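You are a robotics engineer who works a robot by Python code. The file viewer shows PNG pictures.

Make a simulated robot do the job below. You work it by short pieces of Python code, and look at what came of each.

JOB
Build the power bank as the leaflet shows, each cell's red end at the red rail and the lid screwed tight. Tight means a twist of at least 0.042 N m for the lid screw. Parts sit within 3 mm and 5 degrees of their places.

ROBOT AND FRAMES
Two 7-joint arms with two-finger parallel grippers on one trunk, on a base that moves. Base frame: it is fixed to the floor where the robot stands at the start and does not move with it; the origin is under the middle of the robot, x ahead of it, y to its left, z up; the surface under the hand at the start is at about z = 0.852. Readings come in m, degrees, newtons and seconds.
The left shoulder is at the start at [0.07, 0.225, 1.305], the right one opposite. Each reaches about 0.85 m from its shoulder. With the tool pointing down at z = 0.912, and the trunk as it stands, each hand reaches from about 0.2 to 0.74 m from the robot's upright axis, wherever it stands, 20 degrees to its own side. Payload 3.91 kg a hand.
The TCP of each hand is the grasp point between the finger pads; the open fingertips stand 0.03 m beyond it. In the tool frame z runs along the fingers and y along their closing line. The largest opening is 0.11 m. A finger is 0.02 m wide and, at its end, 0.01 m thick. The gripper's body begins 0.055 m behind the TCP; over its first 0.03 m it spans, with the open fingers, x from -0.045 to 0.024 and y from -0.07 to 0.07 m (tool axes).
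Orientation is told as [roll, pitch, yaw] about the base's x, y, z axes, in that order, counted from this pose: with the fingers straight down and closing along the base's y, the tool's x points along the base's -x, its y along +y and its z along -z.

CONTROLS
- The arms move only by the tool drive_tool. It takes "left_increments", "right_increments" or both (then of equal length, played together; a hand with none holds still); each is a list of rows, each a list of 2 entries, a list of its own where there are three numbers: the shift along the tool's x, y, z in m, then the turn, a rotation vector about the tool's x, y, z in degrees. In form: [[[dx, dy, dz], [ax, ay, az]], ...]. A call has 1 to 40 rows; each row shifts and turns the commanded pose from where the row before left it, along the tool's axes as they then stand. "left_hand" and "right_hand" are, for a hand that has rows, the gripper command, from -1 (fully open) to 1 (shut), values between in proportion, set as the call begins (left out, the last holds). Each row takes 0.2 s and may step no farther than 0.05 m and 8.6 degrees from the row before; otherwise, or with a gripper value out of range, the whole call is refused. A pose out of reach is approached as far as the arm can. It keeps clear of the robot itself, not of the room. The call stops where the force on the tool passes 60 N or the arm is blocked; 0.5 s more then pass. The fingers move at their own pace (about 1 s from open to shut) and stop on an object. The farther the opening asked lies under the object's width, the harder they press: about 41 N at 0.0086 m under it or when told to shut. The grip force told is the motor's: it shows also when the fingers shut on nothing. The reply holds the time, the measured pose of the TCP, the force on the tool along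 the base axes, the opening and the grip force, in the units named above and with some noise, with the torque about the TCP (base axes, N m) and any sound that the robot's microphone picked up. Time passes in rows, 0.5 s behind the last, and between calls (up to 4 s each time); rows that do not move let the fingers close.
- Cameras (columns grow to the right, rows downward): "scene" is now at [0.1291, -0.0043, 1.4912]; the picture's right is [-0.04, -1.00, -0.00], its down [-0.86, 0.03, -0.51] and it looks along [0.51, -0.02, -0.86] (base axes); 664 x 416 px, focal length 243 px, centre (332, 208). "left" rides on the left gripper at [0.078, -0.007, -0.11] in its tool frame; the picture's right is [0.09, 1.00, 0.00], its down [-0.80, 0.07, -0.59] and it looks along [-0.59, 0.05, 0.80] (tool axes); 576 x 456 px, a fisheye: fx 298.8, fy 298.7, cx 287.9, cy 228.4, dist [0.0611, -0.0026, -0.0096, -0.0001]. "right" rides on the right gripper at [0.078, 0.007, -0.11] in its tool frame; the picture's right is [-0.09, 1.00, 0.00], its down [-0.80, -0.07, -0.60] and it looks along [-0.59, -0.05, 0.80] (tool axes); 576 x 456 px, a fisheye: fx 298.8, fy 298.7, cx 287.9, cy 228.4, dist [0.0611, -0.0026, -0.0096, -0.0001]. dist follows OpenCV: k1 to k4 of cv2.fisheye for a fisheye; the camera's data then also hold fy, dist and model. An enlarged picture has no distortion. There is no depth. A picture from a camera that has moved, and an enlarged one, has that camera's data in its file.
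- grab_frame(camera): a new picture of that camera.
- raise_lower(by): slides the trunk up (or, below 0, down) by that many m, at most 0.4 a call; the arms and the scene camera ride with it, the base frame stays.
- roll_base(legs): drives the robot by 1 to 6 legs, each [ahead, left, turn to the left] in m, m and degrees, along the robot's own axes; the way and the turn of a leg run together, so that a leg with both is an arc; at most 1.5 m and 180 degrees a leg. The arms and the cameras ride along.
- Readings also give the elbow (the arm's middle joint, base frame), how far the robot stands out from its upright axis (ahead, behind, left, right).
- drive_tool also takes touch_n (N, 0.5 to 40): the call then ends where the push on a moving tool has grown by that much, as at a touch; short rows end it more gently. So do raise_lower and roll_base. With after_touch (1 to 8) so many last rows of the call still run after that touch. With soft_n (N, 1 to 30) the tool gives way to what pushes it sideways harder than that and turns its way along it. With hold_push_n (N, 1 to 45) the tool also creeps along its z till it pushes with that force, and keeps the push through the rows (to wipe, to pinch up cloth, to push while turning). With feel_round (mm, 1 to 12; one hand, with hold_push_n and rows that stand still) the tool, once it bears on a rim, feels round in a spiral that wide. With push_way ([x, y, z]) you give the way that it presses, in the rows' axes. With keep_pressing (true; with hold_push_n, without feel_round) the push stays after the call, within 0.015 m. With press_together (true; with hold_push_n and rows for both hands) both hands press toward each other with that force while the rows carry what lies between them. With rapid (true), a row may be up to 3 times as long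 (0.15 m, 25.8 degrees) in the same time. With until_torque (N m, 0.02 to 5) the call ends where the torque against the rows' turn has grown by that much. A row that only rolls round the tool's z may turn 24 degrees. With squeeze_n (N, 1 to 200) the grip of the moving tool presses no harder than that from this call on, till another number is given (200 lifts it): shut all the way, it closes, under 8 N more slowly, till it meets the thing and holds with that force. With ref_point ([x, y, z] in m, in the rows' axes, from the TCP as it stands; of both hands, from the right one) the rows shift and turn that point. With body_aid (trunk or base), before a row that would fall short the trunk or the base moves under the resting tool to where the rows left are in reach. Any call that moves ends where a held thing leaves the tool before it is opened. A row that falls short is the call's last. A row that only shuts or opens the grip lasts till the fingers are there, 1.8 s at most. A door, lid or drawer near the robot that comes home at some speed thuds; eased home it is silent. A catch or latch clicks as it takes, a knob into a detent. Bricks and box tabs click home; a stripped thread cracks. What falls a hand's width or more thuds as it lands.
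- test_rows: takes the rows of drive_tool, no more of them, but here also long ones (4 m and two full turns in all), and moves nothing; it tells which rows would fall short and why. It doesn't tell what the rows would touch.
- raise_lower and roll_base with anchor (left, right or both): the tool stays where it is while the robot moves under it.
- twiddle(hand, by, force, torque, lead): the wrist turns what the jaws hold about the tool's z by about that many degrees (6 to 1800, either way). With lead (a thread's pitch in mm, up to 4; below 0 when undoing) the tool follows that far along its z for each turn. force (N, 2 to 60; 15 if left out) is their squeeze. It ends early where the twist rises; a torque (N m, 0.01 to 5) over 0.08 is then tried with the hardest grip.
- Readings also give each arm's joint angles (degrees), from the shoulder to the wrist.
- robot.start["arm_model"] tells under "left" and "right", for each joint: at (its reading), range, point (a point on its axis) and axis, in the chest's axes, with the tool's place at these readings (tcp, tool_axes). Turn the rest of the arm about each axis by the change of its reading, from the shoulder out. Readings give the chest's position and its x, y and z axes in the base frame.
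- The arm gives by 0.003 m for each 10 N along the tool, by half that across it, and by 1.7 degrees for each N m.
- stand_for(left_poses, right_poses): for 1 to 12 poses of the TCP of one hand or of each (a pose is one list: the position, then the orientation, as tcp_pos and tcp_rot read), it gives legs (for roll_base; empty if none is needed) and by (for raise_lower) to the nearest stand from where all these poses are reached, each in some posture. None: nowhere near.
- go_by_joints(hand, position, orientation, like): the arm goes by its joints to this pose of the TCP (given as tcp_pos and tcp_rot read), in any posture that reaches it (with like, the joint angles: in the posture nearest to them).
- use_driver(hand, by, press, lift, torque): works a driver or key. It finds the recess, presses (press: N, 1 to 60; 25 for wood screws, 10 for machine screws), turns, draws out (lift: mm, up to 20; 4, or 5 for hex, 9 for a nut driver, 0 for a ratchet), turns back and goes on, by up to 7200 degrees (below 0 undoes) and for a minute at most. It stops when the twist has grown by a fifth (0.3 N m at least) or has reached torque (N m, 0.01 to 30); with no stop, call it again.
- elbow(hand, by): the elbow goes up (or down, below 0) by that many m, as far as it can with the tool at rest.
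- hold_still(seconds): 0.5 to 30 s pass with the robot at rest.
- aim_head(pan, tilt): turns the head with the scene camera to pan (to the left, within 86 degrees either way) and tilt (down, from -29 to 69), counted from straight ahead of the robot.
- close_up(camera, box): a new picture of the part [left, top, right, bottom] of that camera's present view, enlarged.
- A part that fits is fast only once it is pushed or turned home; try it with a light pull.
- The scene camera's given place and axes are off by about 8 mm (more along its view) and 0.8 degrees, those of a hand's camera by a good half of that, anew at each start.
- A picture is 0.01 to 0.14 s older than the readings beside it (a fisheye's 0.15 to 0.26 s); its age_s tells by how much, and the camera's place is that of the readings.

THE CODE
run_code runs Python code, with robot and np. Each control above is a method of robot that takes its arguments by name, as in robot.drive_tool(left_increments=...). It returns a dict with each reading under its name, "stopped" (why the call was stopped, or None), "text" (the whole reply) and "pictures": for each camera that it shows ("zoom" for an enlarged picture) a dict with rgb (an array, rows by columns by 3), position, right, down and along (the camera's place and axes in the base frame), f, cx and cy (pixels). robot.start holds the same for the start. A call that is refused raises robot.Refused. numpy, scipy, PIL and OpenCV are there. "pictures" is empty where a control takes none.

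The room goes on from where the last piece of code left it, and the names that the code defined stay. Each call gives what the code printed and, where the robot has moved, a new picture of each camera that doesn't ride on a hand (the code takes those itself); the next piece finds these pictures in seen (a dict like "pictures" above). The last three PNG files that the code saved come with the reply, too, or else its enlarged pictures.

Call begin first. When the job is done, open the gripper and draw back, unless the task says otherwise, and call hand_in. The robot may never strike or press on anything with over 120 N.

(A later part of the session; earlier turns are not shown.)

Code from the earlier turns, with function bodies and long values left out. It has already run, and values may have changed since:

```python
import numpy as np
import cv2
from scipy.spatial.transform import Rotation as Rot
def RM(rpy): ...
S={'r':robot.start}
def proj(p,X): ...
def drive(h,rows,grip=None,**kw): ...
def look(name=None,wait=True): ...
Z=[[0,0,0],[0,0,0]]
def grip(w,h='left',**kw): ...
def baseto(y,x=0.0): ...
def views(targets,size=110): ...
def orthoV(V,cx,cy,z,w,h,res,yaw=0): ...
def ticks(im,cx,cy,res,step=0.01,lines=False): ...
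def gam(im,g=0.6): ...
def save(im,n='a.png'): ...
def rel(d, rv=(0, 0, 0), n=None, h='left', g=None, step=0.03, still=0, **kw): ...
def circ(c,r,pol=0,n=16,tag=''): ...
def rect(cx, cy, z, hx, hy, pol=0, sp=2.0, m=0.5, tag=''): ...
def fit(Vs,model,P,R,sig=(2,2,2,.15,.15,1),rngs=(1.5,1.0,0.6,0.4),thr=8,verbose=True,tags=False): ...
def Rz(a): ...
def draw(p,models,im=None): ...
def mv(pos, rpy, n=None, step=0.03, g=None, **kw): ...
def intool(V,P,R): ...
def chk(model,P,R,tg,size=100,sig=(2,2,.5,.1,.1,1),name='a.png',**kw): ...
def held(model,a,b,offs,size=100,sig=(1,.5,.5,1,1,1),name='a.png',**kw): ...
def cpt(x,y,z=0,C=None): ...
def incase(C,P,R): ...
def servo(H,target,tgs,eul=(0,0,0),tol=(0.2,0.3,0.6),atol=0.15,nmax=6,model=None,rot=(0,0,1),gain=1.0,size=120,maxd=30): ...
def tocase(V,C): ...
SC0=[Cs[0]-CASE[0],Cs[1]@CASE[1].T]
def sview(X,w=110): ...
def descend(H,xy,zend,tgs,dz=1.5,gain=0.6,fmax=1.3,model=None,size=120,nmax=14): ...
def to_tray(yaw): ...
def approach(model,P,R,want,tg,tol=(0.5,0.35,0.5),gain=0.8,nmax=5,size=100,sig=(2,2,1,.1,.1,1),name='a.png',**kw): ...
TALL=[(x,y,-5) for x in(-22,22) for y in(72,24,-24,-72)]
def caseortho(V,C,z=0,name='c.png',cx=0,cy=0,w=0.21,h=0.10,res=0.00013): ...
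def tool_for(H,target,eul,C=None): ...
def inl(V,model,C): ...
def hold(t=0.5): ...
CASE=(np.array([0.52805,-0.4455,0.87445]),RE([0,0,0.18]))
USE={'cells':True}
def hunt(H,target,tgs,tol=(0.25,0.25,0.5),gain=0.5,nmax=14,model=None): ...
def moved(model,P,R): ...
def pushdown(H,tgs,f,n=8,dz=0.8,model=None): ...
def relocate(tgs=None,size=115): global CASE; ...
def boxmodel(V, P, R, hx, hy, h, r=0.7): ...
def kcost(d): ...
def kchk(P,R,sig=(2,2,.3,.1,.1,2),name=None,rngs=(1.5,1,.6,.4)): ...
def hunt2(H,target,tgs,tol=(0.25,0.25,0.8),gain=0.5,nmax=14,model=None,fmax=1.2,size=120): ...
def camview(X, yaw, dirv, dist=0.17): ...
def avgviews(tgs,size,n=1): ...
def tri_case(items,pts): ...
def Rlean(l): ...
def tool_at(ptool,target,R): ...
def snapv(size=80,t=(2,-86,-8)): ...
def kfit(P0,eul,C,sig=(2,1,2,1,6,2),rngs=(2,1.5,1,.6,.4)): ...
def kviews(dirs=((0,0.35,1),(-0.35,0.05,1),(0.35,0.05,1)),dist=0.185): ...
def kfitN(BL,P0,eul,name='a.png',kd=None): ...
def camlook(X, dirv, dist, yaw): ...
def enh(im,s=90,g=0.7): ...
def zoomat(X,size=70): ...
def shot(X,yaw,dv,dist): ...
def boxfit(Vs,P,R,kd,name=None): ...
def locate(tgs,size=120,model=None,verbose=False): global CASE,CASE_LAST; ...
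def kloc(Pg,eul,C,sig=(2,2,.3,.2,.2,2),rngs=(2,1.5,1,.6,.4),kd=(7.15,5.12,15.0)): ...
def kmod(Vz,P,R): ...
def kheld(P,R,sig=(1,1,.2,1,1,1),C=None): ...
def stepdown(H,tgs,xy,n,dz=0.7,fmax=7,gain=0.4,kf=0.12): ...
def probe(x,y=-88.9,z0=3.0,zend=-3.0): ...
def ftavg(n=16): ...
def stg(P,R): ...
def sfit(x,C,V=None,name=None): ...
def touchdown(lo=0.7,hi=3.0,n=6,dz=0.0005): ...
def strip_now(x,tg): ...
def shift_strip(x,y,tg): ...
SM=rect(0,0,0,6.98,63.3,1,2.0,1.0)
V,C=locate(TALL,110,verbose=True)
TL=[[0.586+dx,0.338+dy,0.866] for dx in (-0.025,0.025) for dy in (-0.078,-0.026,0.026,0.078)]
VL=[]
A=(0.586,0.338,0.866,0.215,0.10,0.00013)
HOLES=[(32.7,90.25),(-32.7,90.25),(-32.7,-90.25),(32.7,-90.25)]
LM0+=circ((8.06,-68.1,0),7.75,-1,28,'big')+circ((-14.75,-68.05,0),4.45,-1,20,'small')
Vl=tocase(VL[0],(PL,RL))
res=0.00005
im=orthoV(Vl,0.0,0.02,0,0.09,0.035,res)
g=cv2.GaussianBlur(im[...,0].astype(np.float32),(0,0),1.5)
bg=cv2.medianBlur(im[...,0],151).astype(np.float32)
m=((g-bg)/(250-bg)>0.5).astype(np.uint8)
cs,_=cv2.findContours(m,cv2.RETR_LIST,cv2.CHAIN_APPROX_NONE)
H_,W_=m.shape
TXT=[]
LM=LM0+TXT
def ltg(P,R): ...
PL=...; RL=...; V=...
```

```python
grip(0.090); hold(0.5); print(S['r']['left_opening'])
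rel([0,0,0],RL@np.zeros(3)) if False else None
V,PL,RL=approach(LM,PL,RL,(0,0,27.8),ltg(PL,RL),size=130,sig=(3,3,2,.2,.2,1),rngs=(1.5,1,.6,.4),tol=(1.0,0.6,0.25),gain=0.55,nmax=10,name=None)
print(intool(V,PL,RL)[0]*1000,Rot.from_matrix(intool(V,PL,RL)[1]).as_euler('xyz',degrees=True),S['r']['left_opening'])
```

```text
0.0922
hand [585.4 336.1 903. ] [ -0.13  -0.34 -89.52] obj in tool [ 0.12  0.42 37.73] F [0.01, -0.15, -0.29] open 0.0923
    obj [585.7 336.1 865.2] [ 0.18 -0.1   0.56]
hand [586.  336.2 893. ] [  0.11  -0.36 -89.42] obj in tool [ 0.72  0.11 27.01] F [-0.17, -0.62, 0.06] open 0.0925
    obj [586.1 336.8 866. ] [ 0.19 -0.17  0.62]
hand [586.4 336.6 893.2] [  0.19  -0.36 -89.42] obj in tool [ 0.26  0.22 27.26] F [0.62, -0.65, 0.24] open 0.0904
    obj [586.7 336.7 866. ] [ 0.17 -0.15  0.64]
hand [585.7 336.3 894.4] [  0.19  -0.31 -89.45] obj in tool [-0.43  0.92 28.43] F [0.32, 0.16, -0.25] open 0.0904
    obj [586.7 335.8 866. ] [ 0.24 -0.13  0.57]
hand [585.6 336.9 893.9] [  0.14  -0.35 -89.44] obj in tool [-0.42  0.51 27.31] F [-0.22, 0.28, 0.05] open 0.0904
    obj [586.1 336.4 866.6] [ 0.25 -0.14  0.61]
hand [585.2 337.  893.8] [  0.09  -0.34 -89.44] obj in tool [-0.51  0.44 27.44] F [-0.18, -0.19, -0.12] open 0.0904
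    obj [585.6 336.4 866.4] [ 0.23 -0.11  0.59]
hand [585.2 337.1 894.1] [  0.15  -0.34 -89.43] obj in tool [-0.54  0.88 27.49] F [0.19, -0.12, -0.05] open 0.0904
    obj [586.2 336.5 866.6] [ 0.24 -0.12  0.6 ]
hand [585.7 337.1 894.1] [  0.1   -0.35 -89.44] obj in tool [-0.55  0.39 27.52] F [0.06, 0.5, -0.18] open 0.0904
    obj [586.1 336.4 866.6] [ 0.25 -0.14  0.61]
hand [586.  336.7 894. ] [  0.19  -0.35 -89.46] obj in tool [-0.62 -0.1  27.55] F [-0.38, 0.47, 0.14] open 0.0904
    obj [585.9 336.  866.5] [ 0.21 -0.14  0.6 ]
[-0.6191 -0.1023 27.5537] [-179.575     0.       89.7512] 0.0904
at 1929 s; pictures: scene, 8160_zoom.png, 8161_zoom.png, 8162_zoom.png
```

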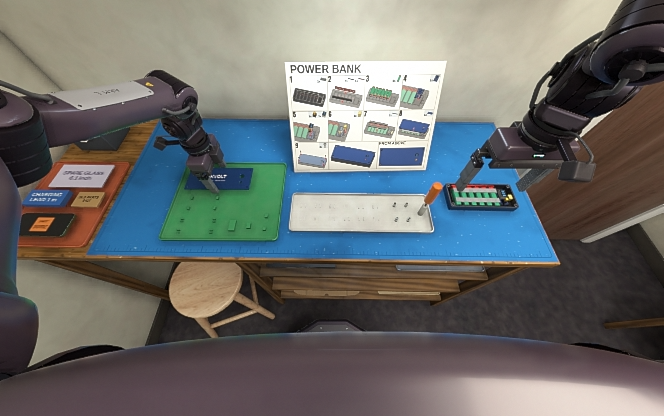

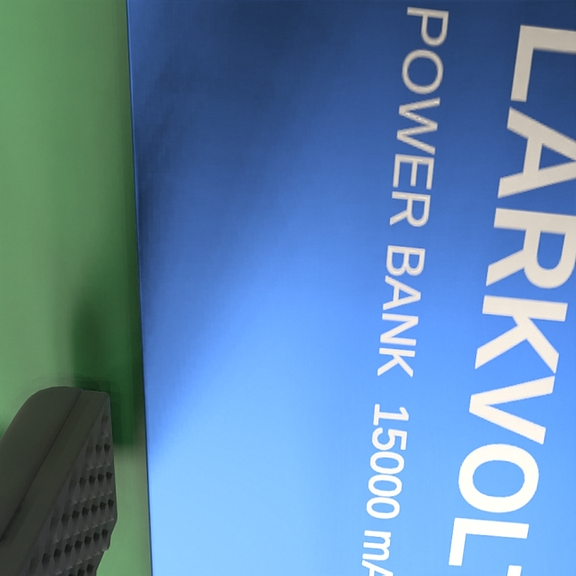

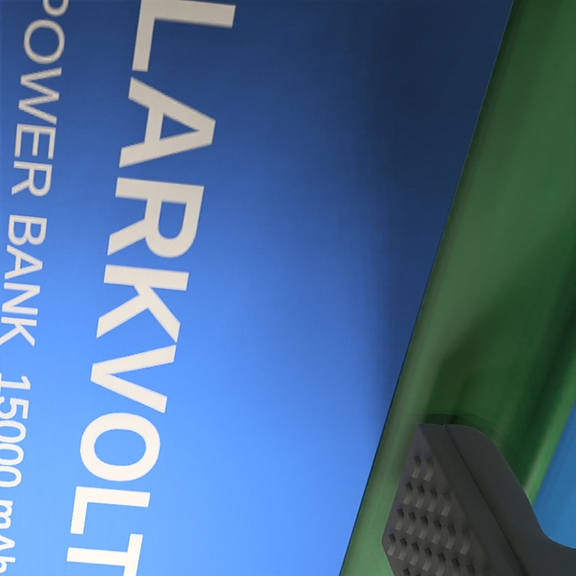

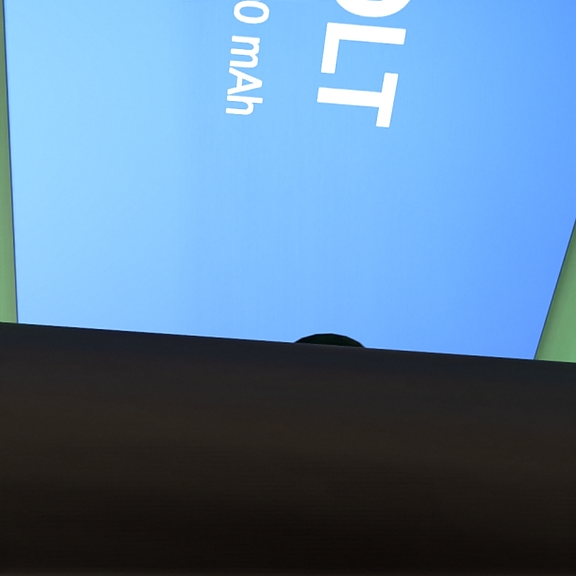

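```python
drive('left',[Z],1.0,squeeze_n=7); hold(0.5); print(S['r']['left_opening'],S['r']['left_mean force'])
drive('left',[Z,Z,Z],1.0,squeeze_n=22); hold(0.5); print(S['r']['left_opening'],S['r']['left_mean force'])
V,PL,RL=chk(LM,PL,RL,ltg(PL,RL),130,(2,2,1,.2,.2,1),None,rngs=(1.5,1,.6,.4),tags=True); HL=intool(V,PL,RL)
rel([0,0,0.004],n=4); hold(0.5); print(S['r']['left_mean force']); rel([0,0,0.021],n=4); hold(1.0)
V,P1,R1=held(LM,*HL,[np.array([x,y,0])/1000 for x,y in ((-25,75),(25,75),(-28,15),(28,15),(0,-45))],130,(1,1,1,1,1,1),tags=True); HL=intool(V,P1,R1); print(Rot.from_matrix(HL[1]).as_euler('xyz',degrees=True))
```

```text
0.0818 [0.13, -0.14, 0.08]
0.0816 [0.19, -0.05, 0.06]
fit [585.87 335.75 866.16] [ 0.24 -0.16  0.59] inliers 298 / 478 med 0.067
{'+x': (0.03, 56), '+y': (-0.1, 32), '-x': (0.1, 63), 'big': (0.09, 9), 'h': (0.18, 29), 'small': (-0.28, 3), 'txt': (-0.01, 147)}
hand [586.  336.5 893.8] [  0.01  -0.41 -89.5 ] obj in tool [-0.64 -0.09 27.64] F [0.55, -0.26, 0.22] open 0.0816
[-0.18, 0.58, -1.26]
fit [586.9  336.02 892.1 ] [0.35 0.05 0.73] inliers 305 / 478 med 0.058
{'+x': (0.06, 62), '+y': (-0.06, 32), '-x': (0.09, 64), 'big': (0.09, 9), 'h': (0.15, 29), 'small': (-0.19, 3), 'txt': (-0.01, 147)}
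hand [587.1 336.8 919.8] [ -0.07  -0.42 -89.37] obj in tool [-0.64 -0.1  27.66] F [0.27, -0.04, -1.11] open 0.0816
[-179.3527    0.0723   89.7124]
at 1937 s; pictures: scene, a.png
```

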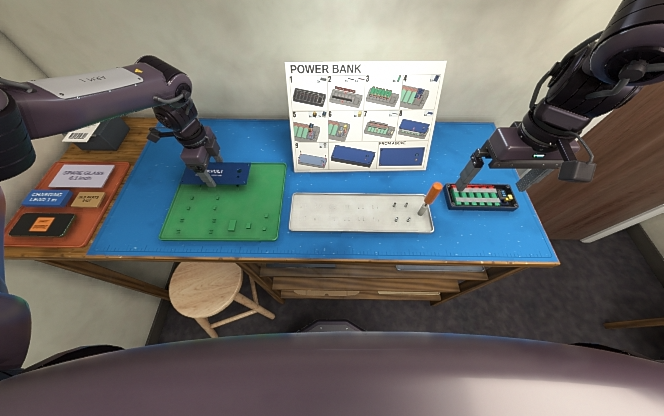

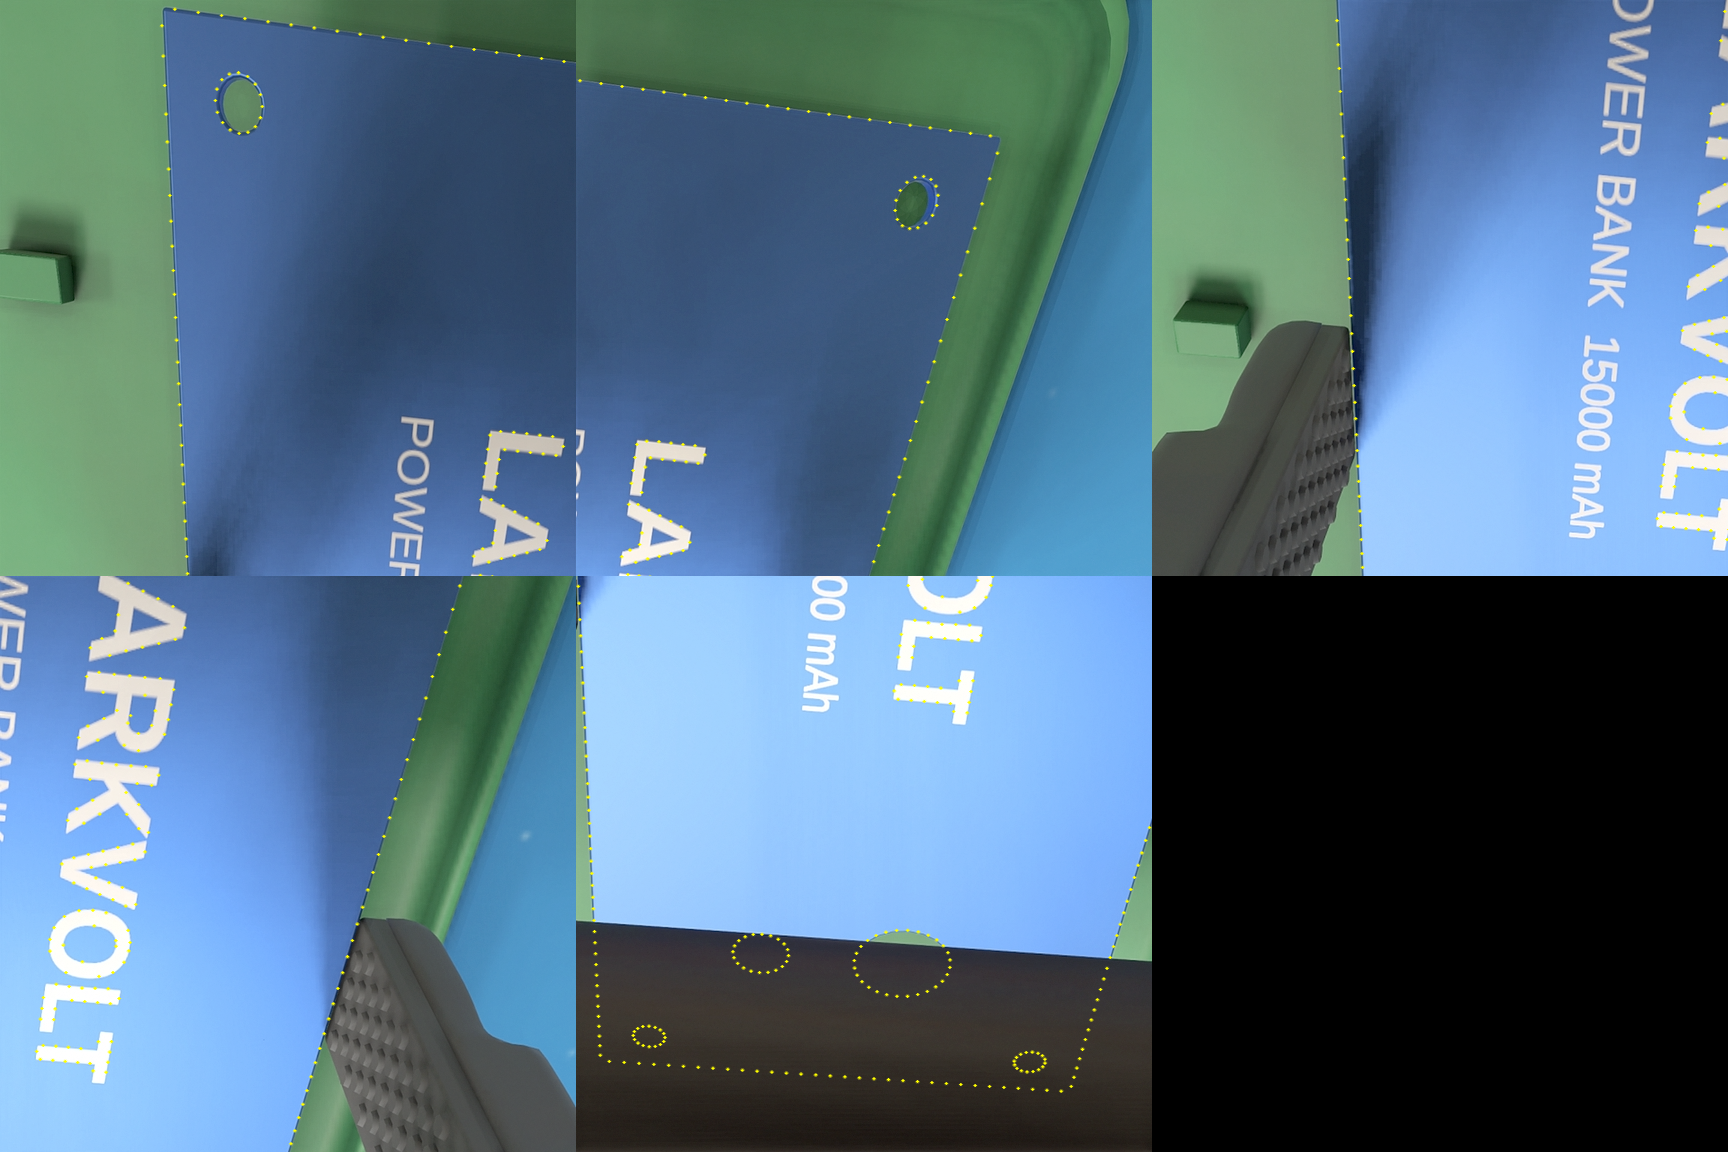

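```python
LMh=[m for m in LM if m[0][1]>-0.055]
V,P1,R1=held(LMh,*HL,[np.array([x,y,0])/1000 for x,y in ((-25,75),(25,75),(-28,15),(28,15),(0,-45))],130,(1,1,1,1,1,1),name=None,tags=True); HL=intool(V,P1,R1); print(Rot.from_matrix(HL[1]).as_euler('xyz',degrees=True))
p=look(); mv([p['P'][0],p['P'][1],1.0],p['Rt'],step=0.015); mv([0.48,0.16,1.10],[0,0,-90],step=0.02); baseto(-0.57)
P,R=tool_for(HL,(-75,0,40),(0,0,0)); mv([P[0],P[1],1.10],R,step=0.02); mv(P,R,step=0.015); hold(1.0)
TG9=[(15,70,-3),(15,20,-3),(15,-30,-3),(15,-75,-3)]
V,C=relocate(TG9,130); V,C=locate(TG9,130,verbose=True)
save(V[0]['rgb'],'a.png'); print(S['r']['left_opening'],S['r']['left_mean force'])
```

```text
fit [586.91 336.01 892.07] [0.37 0.23 0.74] inliers 289 / 332 med 0.058
{'+x': (0.03, 58), '+y': (-0.08, 32), '-x': (0.09, 60), 'h': (0.16, 28), 'txt': (-0.01, 147)}
hand [587.1 336.8 919.8] [ -0.07  -0.42 -89.37] obj in tool [-0.64 -0.09 27.69] F [0.29, 0.16, -1.34] open 0.0816
[-179.3409   -0.105    89.697 ]
base [-0.0007, -0.5701, 0.9] None
relocate [201, 200, 200, 200, 200, 199, 161, 160] [ 529.29 -448.02  874.02] [-0.08  0.03 -0.4 ]
case [ 529.21 -447.99  874.17] [-0.05  0.01 -0.35] inliers 198 [195, 198, 198, 193, 196, 197, 156, 167, 129, 151]
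0.0816 [0.17, -0.13, -1.26]
at 1954 s; pictures: scene, a.png
```

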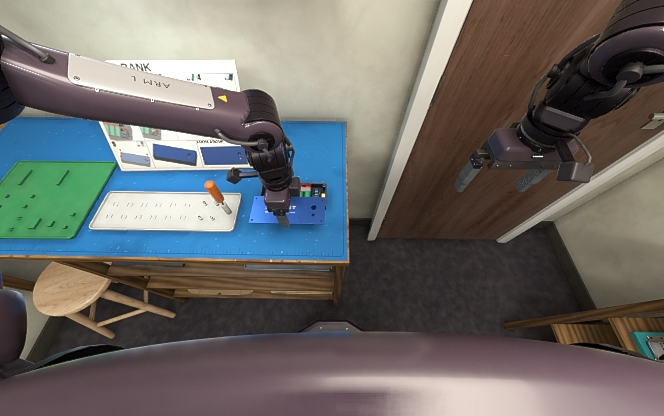

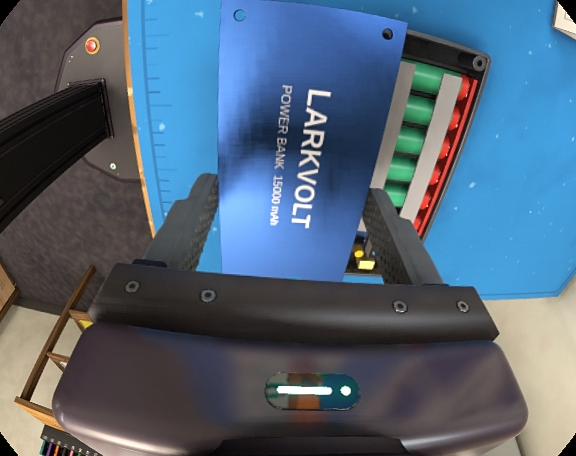

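```python
ZM=-0.0227
def matpatch(Vc,x,y,half,res=0.00015):
    n=int(round(half/res)); im=orthoV(Vc,x,y,ZM,(2*n+1)*res,(2*n+1)*res,res); return im
def speckles(Vc,xr,yr):
    res=0.00015; cx,cy=np.mean(xr)/1000,np.mean(yr)/1000; im=orthoV(Vc[1:],cx,cy,ZM,(yr[1]-yr[0])/1000,(xr[1]-xr[0])/1000,res)
    f=im.astype(np.float32); ratio=f[...,0]/(f[...,2]+5); ok=(f[...,2]>90)&(f[...,2]>f[...,0]+25)&(f[...,2]>f[...,1]+5)
    ok=cv2.erode(ok.astype(np.uint8),np.ones((41,41),np.uint8),borderValue=0)
    d=cv2.GaussianBlur(ratio,(0,0),3)-cv2.GaussianBlur(ratio,(0,0),14); mx=(d==cv2.dilate(d,np.ones((35,35),np.uint8)))&(d>0.035)&(ok>0)
    out=[]; H_,W_=d.shape
    for v,u in zip(*np.nonzero(mx)):
        if min(v,u,H_-1-v,W_-1-u)<21: continue
        out.append((np.array([cx-(v-(H_-1)/2)*res,cy-(u-(W_-1)/2)*res,ZM]),ratio[v-20:v+21,u-20:u+21].copy())); cv2.circle(im,(int(u),int(v)),20,(255,255,0),1)
    return out,im
SP=[]; ims=[]
for xo,tg,xr in ((-48,[(25,75,-3),(25,25,-3),(25,-25,-3),(75,70,-22),(75,20,-22),(75,-30,-22),(120,50,-22),(120,-10,-22)],(50,135)),(52,[(-25,75,-3),(-25,25,-3),(-25,-25,-3),(-75,70,-22),(-75,20,-22),(-75,-30,-22),(-115,50,-22),(-115,-10,-22)],(-125,-50))):
    P,R=tool_for(HL,(xo,0,18),(0,0,0)); mv(P,R,step=0.015); hold(1.0)
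    V,C=locate(tg,120,verbose=True); s,im=speckles(tocase(V,C),xr,(-60,100)); SP+=s; ims.append(im); print(len(s))
save(np.vstack(ims),'a.png')
```

```text
case [ 529.29 -448.23  874.28] [-0.02  0.01 -0.3 ] inliers 244 [239, 239, 241, 240, 198, 244, 184, 180, 94, 119]
11
case [ 528.54 -449.26  874.75] [-0.05 -0.   -0.45] inliers 181 [180, 178, 61, 163, 131, 178, 130, 150, 108, 181]
12
at 1959 s; pictures: scene, a.png
```

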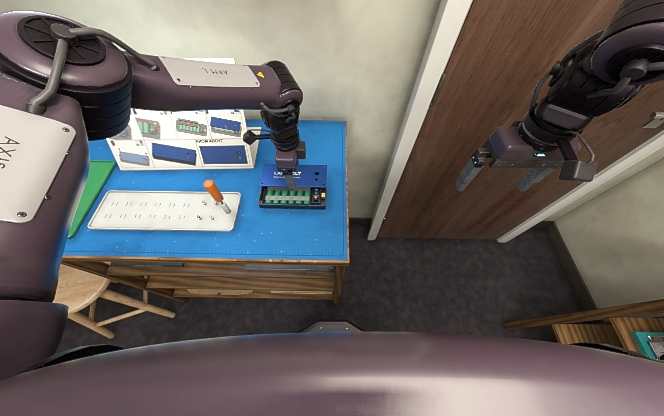

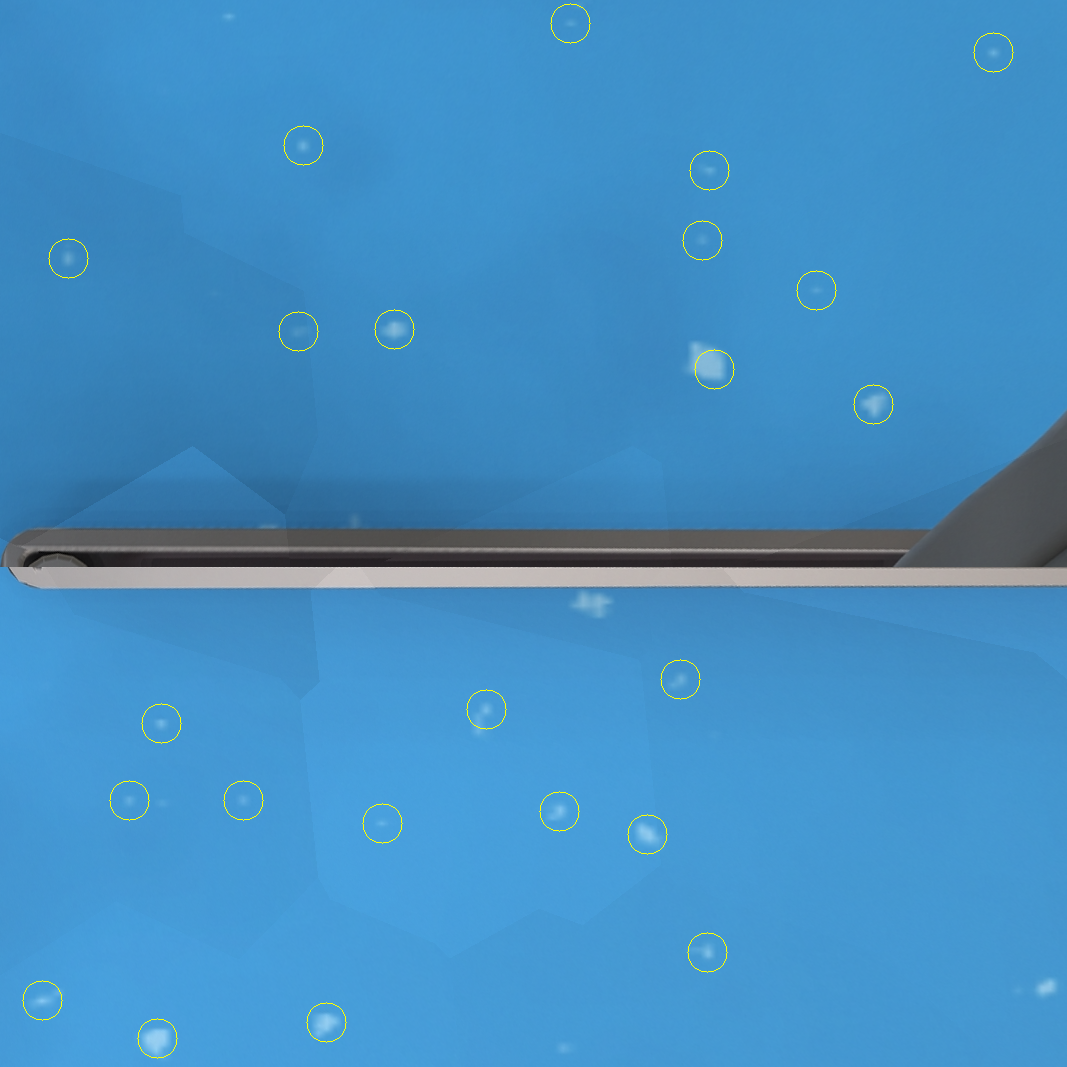

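```python
locate_edges=locate if 'locate_edges' not in globals() else locate_edges
def matfit(V,C0,verbose=False):
    C=C0; res=0.00015
    for it,half in enumerate((0.0065,0.0045)):
        Vc=tocase(V,C); o=Vc[0]['position']; J=[];b=[]
        for X,T in SP:
            im=matpatch(Vc[1:],X[0],X[1],half).astype(np.float32)
            if (im.sum(2)==0).mean()>0.02: continue
            r=im[...,0]/(im[...,2]+5); s=cv2.matchTemplate(r,T,cv2.TM_CCOEFF_NORMED); v,u=np.unravel_index(s.argmax(),s.shape)
            if s.max()<0.75 or min(u,v)<1 or max(u,v)>s.shape[0]-2: continue
            pk=lambda a,b_,c:0.5*(a-c)/(a-2*b_+c)
            du=u+pk(s[v,u-1],s[v,u],s[v,u+1])-(s.shape[0]-1)/2; dv=v+pk(s[v-1,u],s[v,u],s[v+1,u])-(s.shape[0]-1)/2
            d=X-o; Pm=np.array([[1,0,-d[0]/d[2]],[0,1,-d[1]/d[2]]]); K=np.array([[0,X[2],-X[1]],[-X[2],0,X[0]],[X[1],-X[0],0]])
            J.append(Pm@np.c_[np.eye(3),K]); b.append([-dv*res,-du*res])
        if len(b)<4: print('few speckles',len(b)); return C0,0
        J=np.vstack(J); b=np.array(b).ravel(); sg=np.r_[.003,.003,.0005,np.radians([.12,.12,.5])]
        x0=np.r_[C[1].T@(C[0]-C0[0]),Rot.from_matrix(C0[1].T@C[1]).as_rotvec()]; x=np.zeros(6)
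        for c in (3,1,.5,.3,.25):
            w=1/(1+((b-J@x)/(c/1000))**2)**2/0.00015**2; x=np.linalg.solve((J*w[:,None]).T@J+np.diag(1/sg**2),(J*w[:,None]).T@b-x0/sg**2)
        C=(C[0]+C[1]@x[:3],C[1]@Rot.from_rotvec(x[3:]).as_matrix())
    if verbose: print('mat',(C[0]*1000).round(2),Rot.from_matrix(C[1]).as_euler('xyz',degrees=True).round(2),len(b)//2,'res',(np.median(abs(b-J@x))*1000).round(3))
    return C,len(b)//2
def locate(tgs,size=120,model=None,verbose=False):
    global CASE
    if not isinstance(model,str): return locate_edges(tgs,size,model,verbose)
    V=views([cpt(*t) for t in tgs],size); C,k=matfit(V,CASE,verbose); S['inl']=k
    CASE=(CASE[0]+np.array([.4,.4,.15])*(C[0]-CASE[0]),Rot.from_rotvec(0.15*Rot.from_matrix(C[1]@CASE[1].T).as_rotvec()).as_matrix()@CASE[1])
    return V,C
TGM=[(90,65,-22),(90,-10,-22),(-90,70,-22),(-90,10,-22)]
P,R=tool_for(HL,(0,0,14),(0,0,0)); mv(P,R,step=0.012); hold(1.0)
V,C=locate(TGM,150,'mat',True)
V,C,Po,Ro=servo(HL,(0,0,9),TGM,model='mat',size=150,rot=(1,1,1),gain=0.7,atol=0.15,nmax=5,tol=(0.4,0.4,1))
BOSS=[]
for hx,hy in HOLES[:2]: BOSS+=circ((hx,hy,0),2.15,0,24)
def holeview(C,Po,Ro,name='a.png'):
    Vz=views([Po+Ro@np.array([hx,hy,0])/1000 for hx,hy in HOLES[:2]],60); ims=[]
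    for z,(hx,hy) in zip(Vz[1:],HOLES):
        z=dict(z); z['rgb']=gam(z['rgb'],0.6); u,v=proj(z,Po+Ro@np.array([hx,hy,0])/1000)[0].astype(int); u=np.clip(u,70,505); v=np.clip(v,70,505)
        for im in (z['rgb'],draw(z,[(BOSS,C[0],C[1])])): ims.append(cv2.resize(im[v-70:v+70,u-70:u+70],None,fx=3,fy=3,interpolation=cv2.INTER_CUBIC))
    save(np.hstack(ims),name)
holeview(C,Po,Ro)
Vs=sview(CASE[0]+SC0[0],90); save(Vs[0]['rgb'],'b.png')
```

```text
mat [ 529.15 -448.37  874.39] [-0.09  0.05 -0.49] 22 res 0.025
0 obj [-0.36  1.25 13.99] [0.2  0.03 0.06] case dev [0.1 0.1 0. ] F [-0.11, -0.32, -1.4]
1 obj [-0.12  0.94 10.39] [-0.24  0.06  0.05] case dev [ 0.1 -0.1  0.3] F [0.01, 0.11, -1.22]
2 obj [ 0.13 -0.99 10.24] [-0.25  0.07  0.05] case dev [ 0.1 -0.3  0.2] F [-0.33, 0.46, -1.36]
3 obj [ 0.39 -0.78  9.1 ] [0.29 0.16 0.06] case dev [-0.   0.3  0.6] F [-0.17, 0.0, -0.91]
4 obj [-0.45  0.33  9.11] [0.29 0.16 0.05] case dev [-0.3 -0.4  0.2] F [-0.37, -0.26, -1.41]
5 obj [-0.1  -0.44  8.86] [-0.09 -0.32  0.05] case dev [0.  0.2 0.4] F [0.28, -0.01, -1.02]
at 1968 s; pictures: scene, a.png, b.png
```

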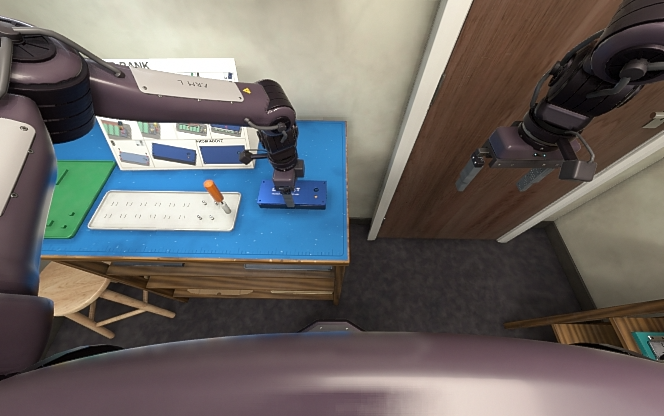

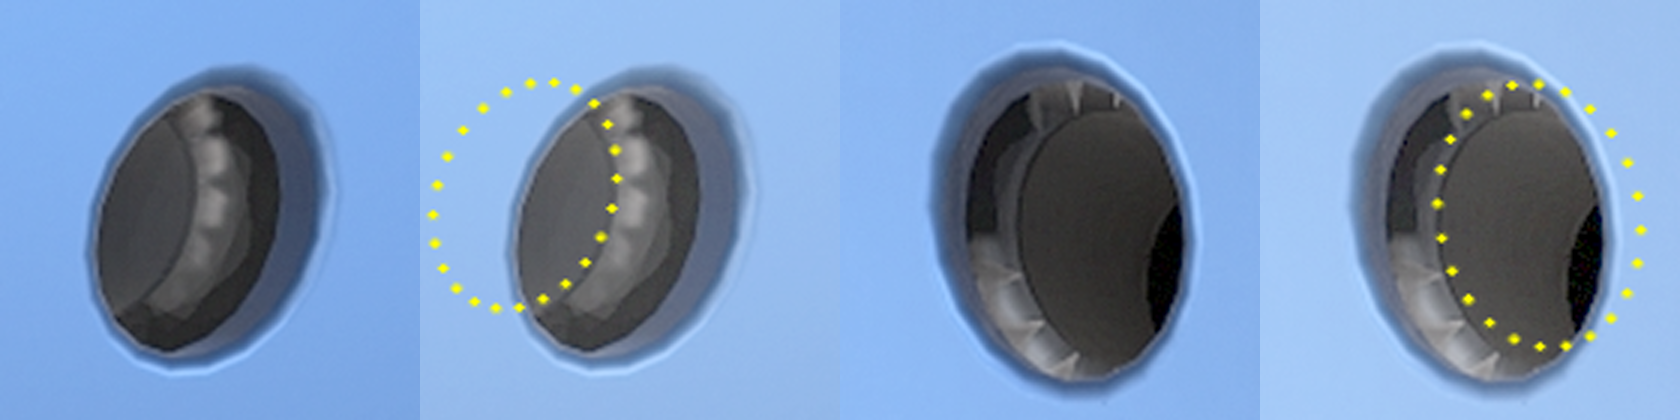

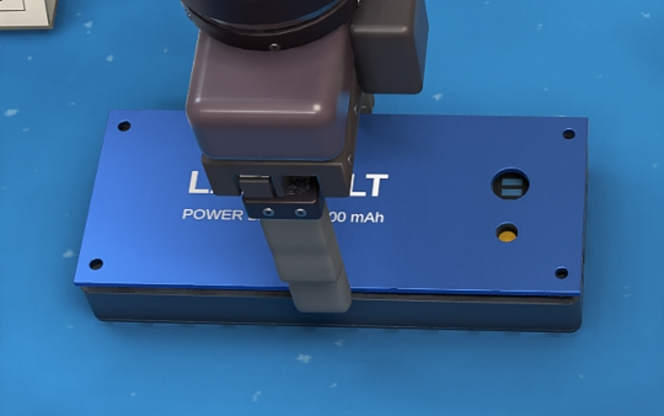

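```python
def descendL(xy,zend,dz,gain=0.45,fmax=0.0,nmax=10):
    for i in range(nmax):
        V,C=locate(TGM,150,'mat'); p=V[0]; Po,Ro=p['P']+p['Rt']@HL[0],p['Rt']@HL[1]; a,e=incase(C,Po,Ro); f=S['r']['left_mean force']; print(i,a,e,f,S['inl'])
        if f[2]>fmax or a[2]<zend+0.4 or np.hypot(f[0],f[1])>1.3: break
        r=rel(C[1]@np.r_[np.clip((np.array(xy)-a[:2])*gain,-.6,.6),-min(dz,a[2]-zend)]/1000)
        if r['stopped']: break
    return V,C,Po,Ro
V,C,Po,Ro=descendL((0,-0.2),3.6,1.1)
holeview(C,Po,Ro)
Vs=sview(CASE[0]+SC0[0],90); save(Vs[0]['rgb'],'b.png')
```

```text
0 [-0.14 -0.29  8.81] [-0.09 -0.31  0.05] [-0.28, 0.01, -1.02] 22
1 [-0.68  0.04  7.51] [-0.06 -0.28  0.05] [-0.03, -0.17, -1.58] 22
2 [0.34 0.13 6.35] [-0.09 -0.29  0.03] [-0.13, 0.07, -1.37] 22
3 [-0.35  0.75  5.56] [-0.25 -0.31  0.11] [0.34, -1.29, -0.64] 21
at 1973 s; pictures: scene, a.png, b.png
```

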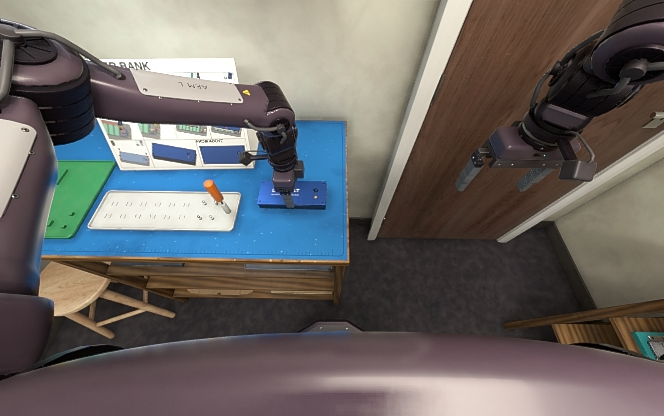

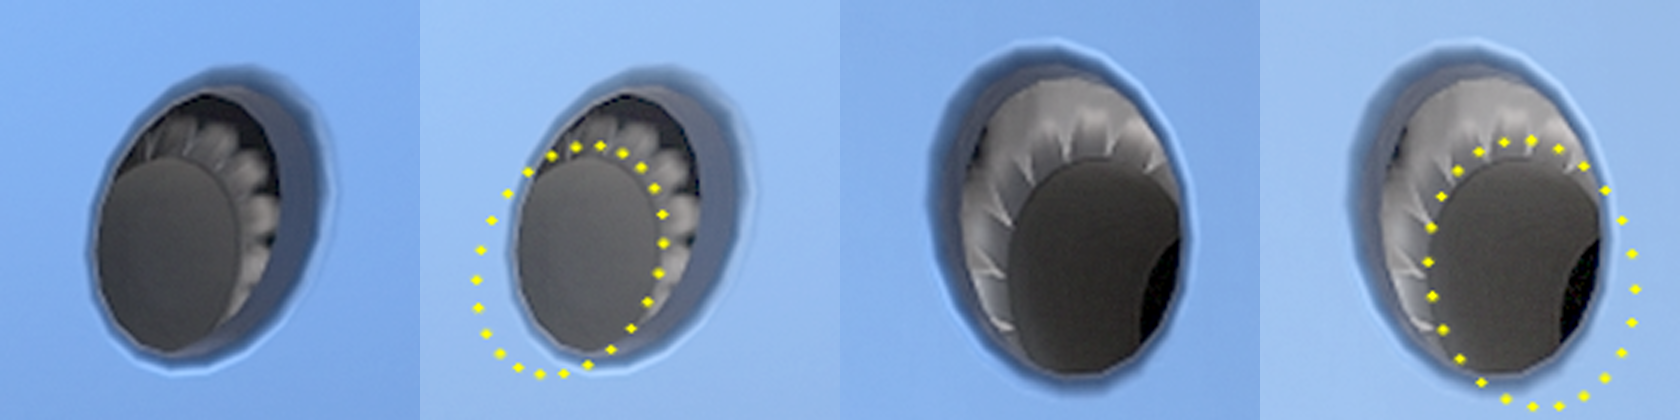

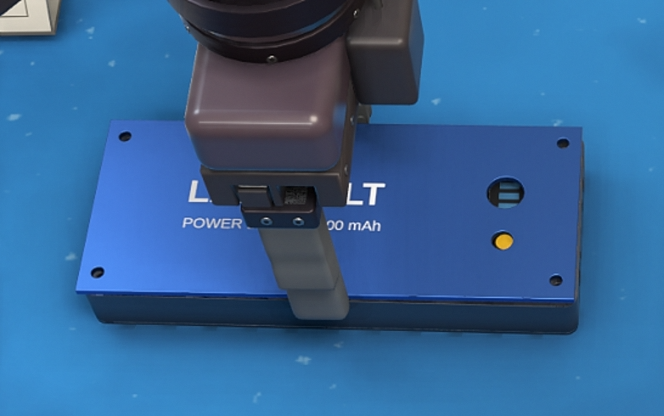

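```python
rel([0.0002,-0.0006,-0.0005])
V,C,Po,Ro=descendL((0,-0.25),3.3,0.8)
def huntL(target,tol=(0.2,0.2,0.6),gain=0.45,nmax=16):
    for i in range(nmax):
        V,C=locate(TGM,150,'mat'); p=V[0]; Po,Ro=p['P']+p['Rt']@HL[0],p['Rt']@HL[1]; a,e=incase(C,Po,Ro); f=np.array(S['r']['left_mean force']); d=np.array(target)-a; print(i,a,e,f)
        if np.all(abs(d)<tol): return V,C,Po,Ro,True
        if np.linalg.norm(f-[0,0,-1.2])>1.6: return V,C,Po,Ro,False
        rel(C[1]@np.clip(d*gain,-.6,.6)/1000)
    return V,C,Po,Ro,False
V,C,Po,Ro,ok=huntL((0,-0.25,3.3),tol=(0.25,0.25,0.7))
holeview(C,Po,Ro)
Vs=sview(CASE[0]+SC0[0],90); save(Vs[0]['rgb'],'b.png')
```

```text
0 [-0.26  0.18  5.37] [-0.1  -0.3   0.06] [-0.18, -0.06, -0.89] 22
1 [-0.68 -0.72  4.32] [-0.07 -0.31  0.04] [0.17, 0.3, -1.0] 22
2 [-0.65 -0.7   4.3 ] [-0.06 -0.32  0.05] [0.49, 0.06, -0.9] 22
3 [ 0.54 -0.39  3.34] [-0.03 -0.28  0.03] [-0.01, 0.08, -0.3] 21
0 [ 0.56 -0.43  3.39] [-0.06 -0.28  0.04] [ 0.08 -0.34 -0.83]
1 [ 0.58 -0.43  3.39] [-0.06 -0.28  0.04] [ 0.08  0.32 -0.83]
2 [-0.36 -0.33  3.34] [-0.12 -0.3   0.05] [-0.15  0.27 -0.68]
3 [-0.32 -0.28  3.34] [-0.11 -0.32  0.05] [ 0.03 -0.08 -1.23]
4 [-0.32 -0.29  3.34] [-0.11 -0.32  0.04] [-0.25 -0.17 -0.94]
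5 [-0.33 -0.29  3.34] [-0.11 -0.32  0.04] [-0.35 -0.02 -0.99]
6 [-0.23 -0.31  3.16] [-0.08 -0.12  0.04] [-0.48 -0.51  1.01]
at 1982 s; pictures: scene, a.png, b.png
```

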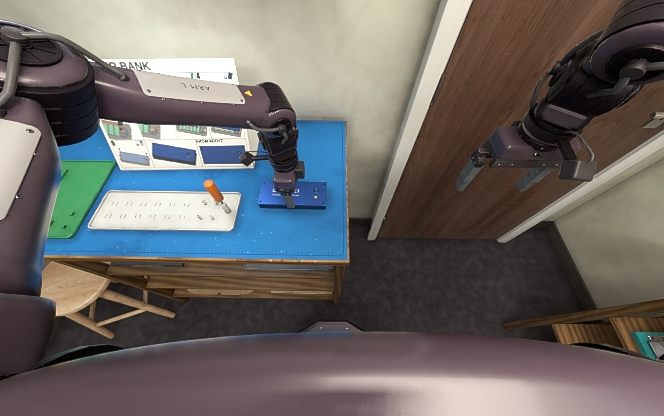

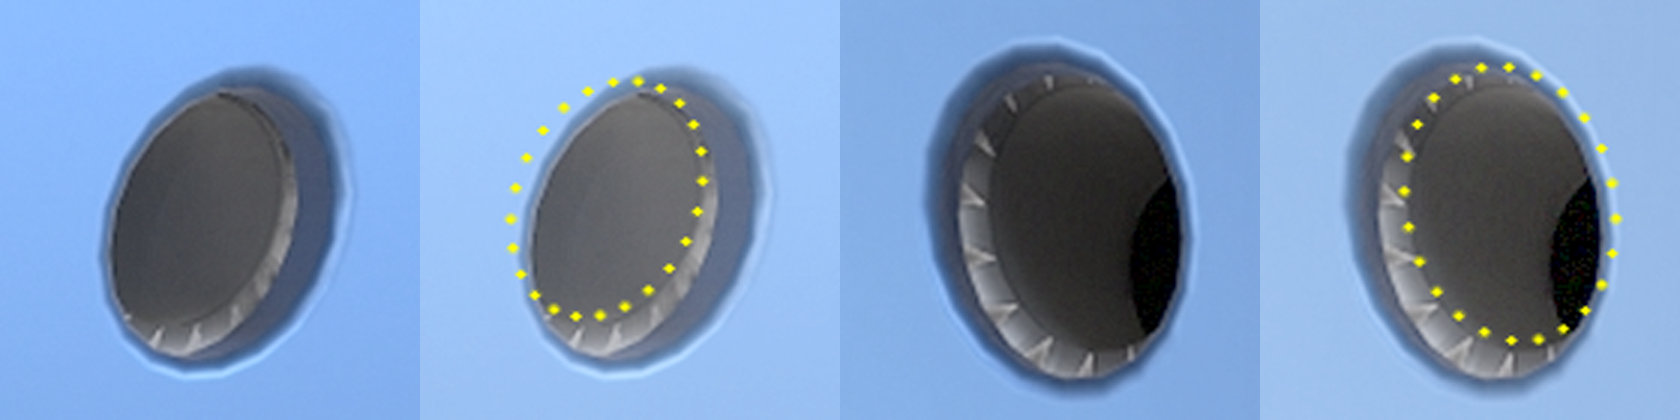

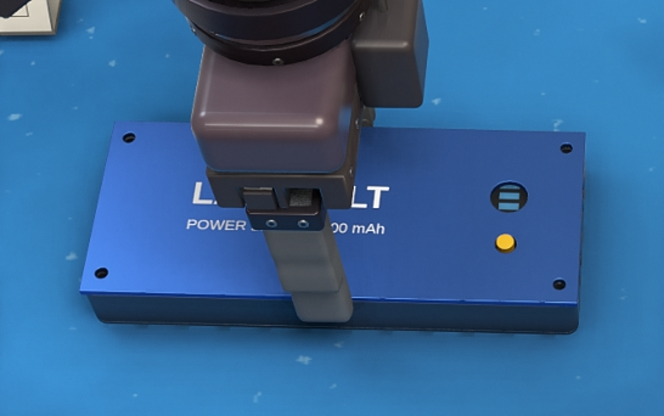

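```python
grip(0.092); hold(1.0); print(S['r']['left_opening'],S['r']['left_mean force']); rel([0,0,0.03],n=5); grip(0.11)
def lidloc(tgs,size=130,verbose=True):
    V=views([cpt(*t) for t in tgs],size); best=None
    for d in ([0,0,0],[1.3,0,0],[-1.3,0,0],[0,1.3,0],[0,-1.3,0],[0,2.8,0],[0,-2.8,0]):
        P,R=fit([V],LM,cpt(0,0,LT)+np.array(d)/1000,CASE[1],sig=(2,2,.6,.15,.15,.5),rngs=(1.5,1,.6,.4),verbose=False); k=inl(V,LM,(P,R))
        if best is None or k>best[0]: best=(k,P,R)
    if verbose: print('lid',best[0],(best[1]*1000).round(2),Rot.from_matrix(best[2]).as_euler('xyz',degrees=True).round(2))
    return V,(best[1],best[2])
LT=2.8
def inspect_holes(name='a.png',ys=(1,-1)):
    ims=[]; out=[]
    for s in ys:
        mv(cpt(7,s*90.25-78+(6 if s>0 else 0),50),CASE[1]@RM([0,0,-90])); hold(0.7)
        V,L=lidloc([(-25,s*85,3),(25,s*85,3),(0,s*85-50,3),(0,s*85-100,3)] if s>0 else [(-25,-85,3),(25,-85,3)])
        Vz=views([L[0]+L[1]@np.array([x,s*90.25,0])/1000 for x in (32.7,-32.7)],70); Vl=tocase(Vz,L); out.append((V,L,Vl))
        for x in (32.7,-32.7):
            im=gam(orthoV(Vl,x/1000,s*0.09025,-LT/1000,0.009,0.009,0.00002),0.6); cv2.circle(im,(225,225),int(2.15/0.02),(255,255,0),1); ims.append(im)
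    save(np.hstack(ims),name); return out
HO=inspect_holes()
```

```text
0.0914 [-0.03, 0.02, -0.32]
lid 284 [ 529.16 -449.37  877.92] [-0.06 -0.04 -0.52]
lid 114 [ 527.71 -447.97  877.06] [-0.1  -0.01 -0.49]
at 1992 s; pictures: scene, a.png
```

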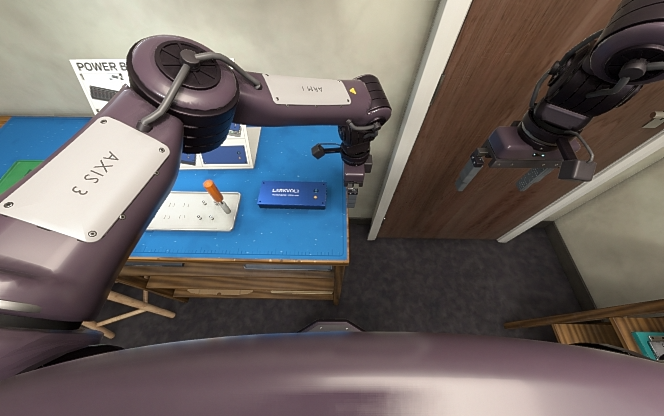

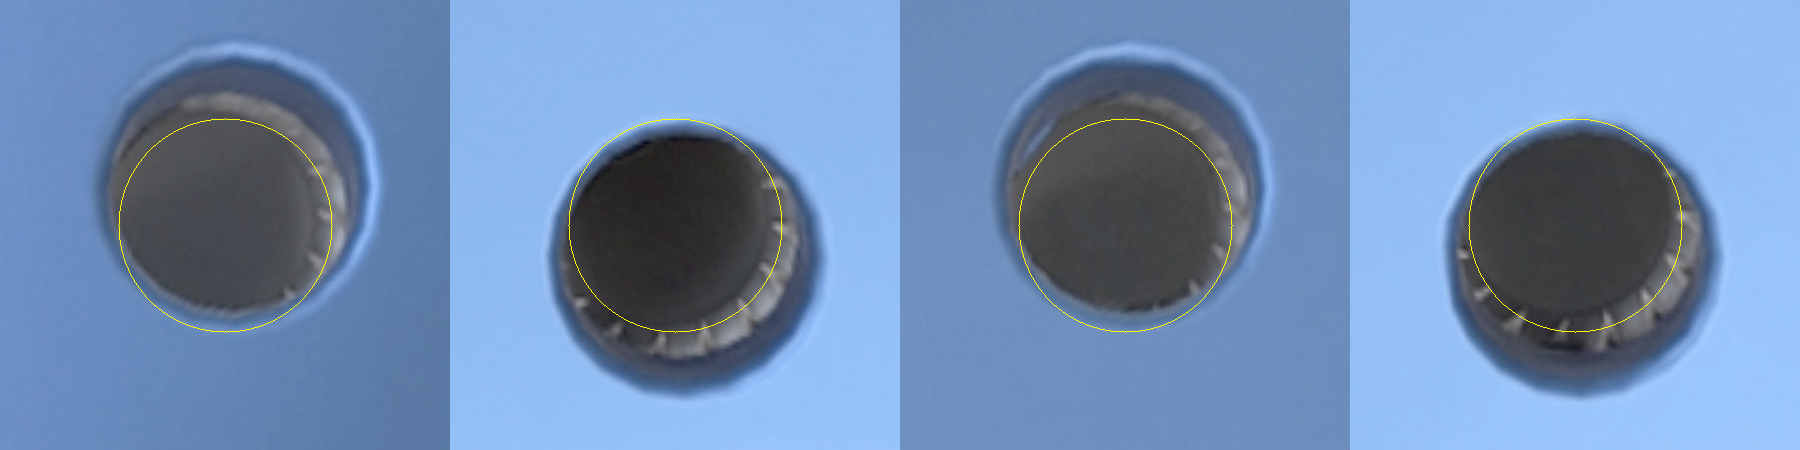

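```python
USE['cells']=False
def locate_lid(tgs,size=130,verbose=False):
    global CASE
    V,L=lidloc(tgs,size,verbose); C=(L[0]-L[1][:,2]*LT/1000,L[1])
    CASE=(CASE[0]+np.array([.4,.4,.15])*(C[0]-CASE[0]),Rot.from_rotvec(0.15*Rot.from_matrix(C[1]@CASE[1].T).as_rotvec()).as_matrix()@CASE[1])
    return V,C
locate_mat=locate
def locate(tgs,size=120,model=None,verbose=False):
    if model=='mat': return locate_mat(tgs,size,model,verbose)
    return locate_lid(tgs,size,verbose)
TGL=[(-25,75,3),(25,75,3),(-22,25,3),(22,25,3),(0,-50,3)]
HT=(np.array([0,0,0.030]),RM([0,0,-90]).T)
grip(0.094); mv(cpt(0,0,50),CASE[1]@RM([0,0,-90])); hold(1.5)
V,C,Po,Ro=servo(HT,(0.25,0,9),TGL,rot=(0,0,1),gain=0.8,atol=0.3,nmax=3,tol=(0.6,1.5,2),size=130)
V,C,Po,Ro=descend(HT,(0.25,0),-4.0,TGL,dz=3,gain=0.5,fmax=1.1,nmax=8,size=130)
drive('left',[Z],1.0,squeeze_n=7); hold(0.5); print(S['r']['left_opening'],S['r']['left_mean force'])
drive('left',[Z,Z],1.0,squeeze_n=12); hold(0.5); print(S['r']['left_opening'],S['r']['left_mean force'])
grip(0.094); hold(0.5); rel([0,0,0.035],n=5); grip(0.11)
HO=inspect_holes()
```

```text
0 obj [-1.42 -0.3  16.04] [-0.36 -0.07 -0.11] case dev [ 0.   0.4 -0.4] F [0.52, -0.01, 0.16]
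1 obj [ 0.65 -0.18 11.12] [-0.32 -0.08 -0.15] case dev [-0.1 -0.2  0.4] F [0.15, -0.08, 0.46]
2 obj [0.68 0.06 9.14] [-0.31 -0.09 -0.14] case dev [-0.2 -0.1  0.2] F [0.03, -0.22, -0.29]
0 obj [ 0.62 -0.01  9.13] [-0.32 -0.09 -0.15] case dev [-0.1 -0.   0.2] F [0.11, -0.13, 0.48]
1 obj [-0.18  0.1   6.33] [-0.26 -0.02 -0.15] case dev [-0.4  0.2 -0.2] F [0.09, 0.03, 0.07]
2 obj [ 0.13 -0.65  3.15] [-0.28 -0.05 -0.15] case dev [ 0.6 -0.   0.6] F [-0.18, 0.7, -0.36]
3 obj [ 0.21 -0.5   0.42] [-0.29 -0.06 -0.16] case dev [ 0.2 -0.3  0.6] F [0.62, 0.17, -0.05]
4 obj [ 0.4   0.63 -2.37] [-0.28 -0.04 -0.16] case dev [-0.5 -0.  -0.1] F [0.06, 0.24, 0.2]
5 obj [-0.42 -0.31 -4.1 ] [-0.25 -0.01 -0.18] case dev [-0.3  0.4  0.2] F [0.1, 0.02, 0.02]
0.082 [-0.67, 1.71, 2.31]
0.082 [-0.42, 2.05, 2.38]
lid 286 [ 528.93 -449.04  877.11] [-0.   -0.07 -0.42]
lid 110 [ 527.73 -447.62  876.93] [-0.01 -0.04 -0.29]
at 2019 s; pictures: scene, a.png
```

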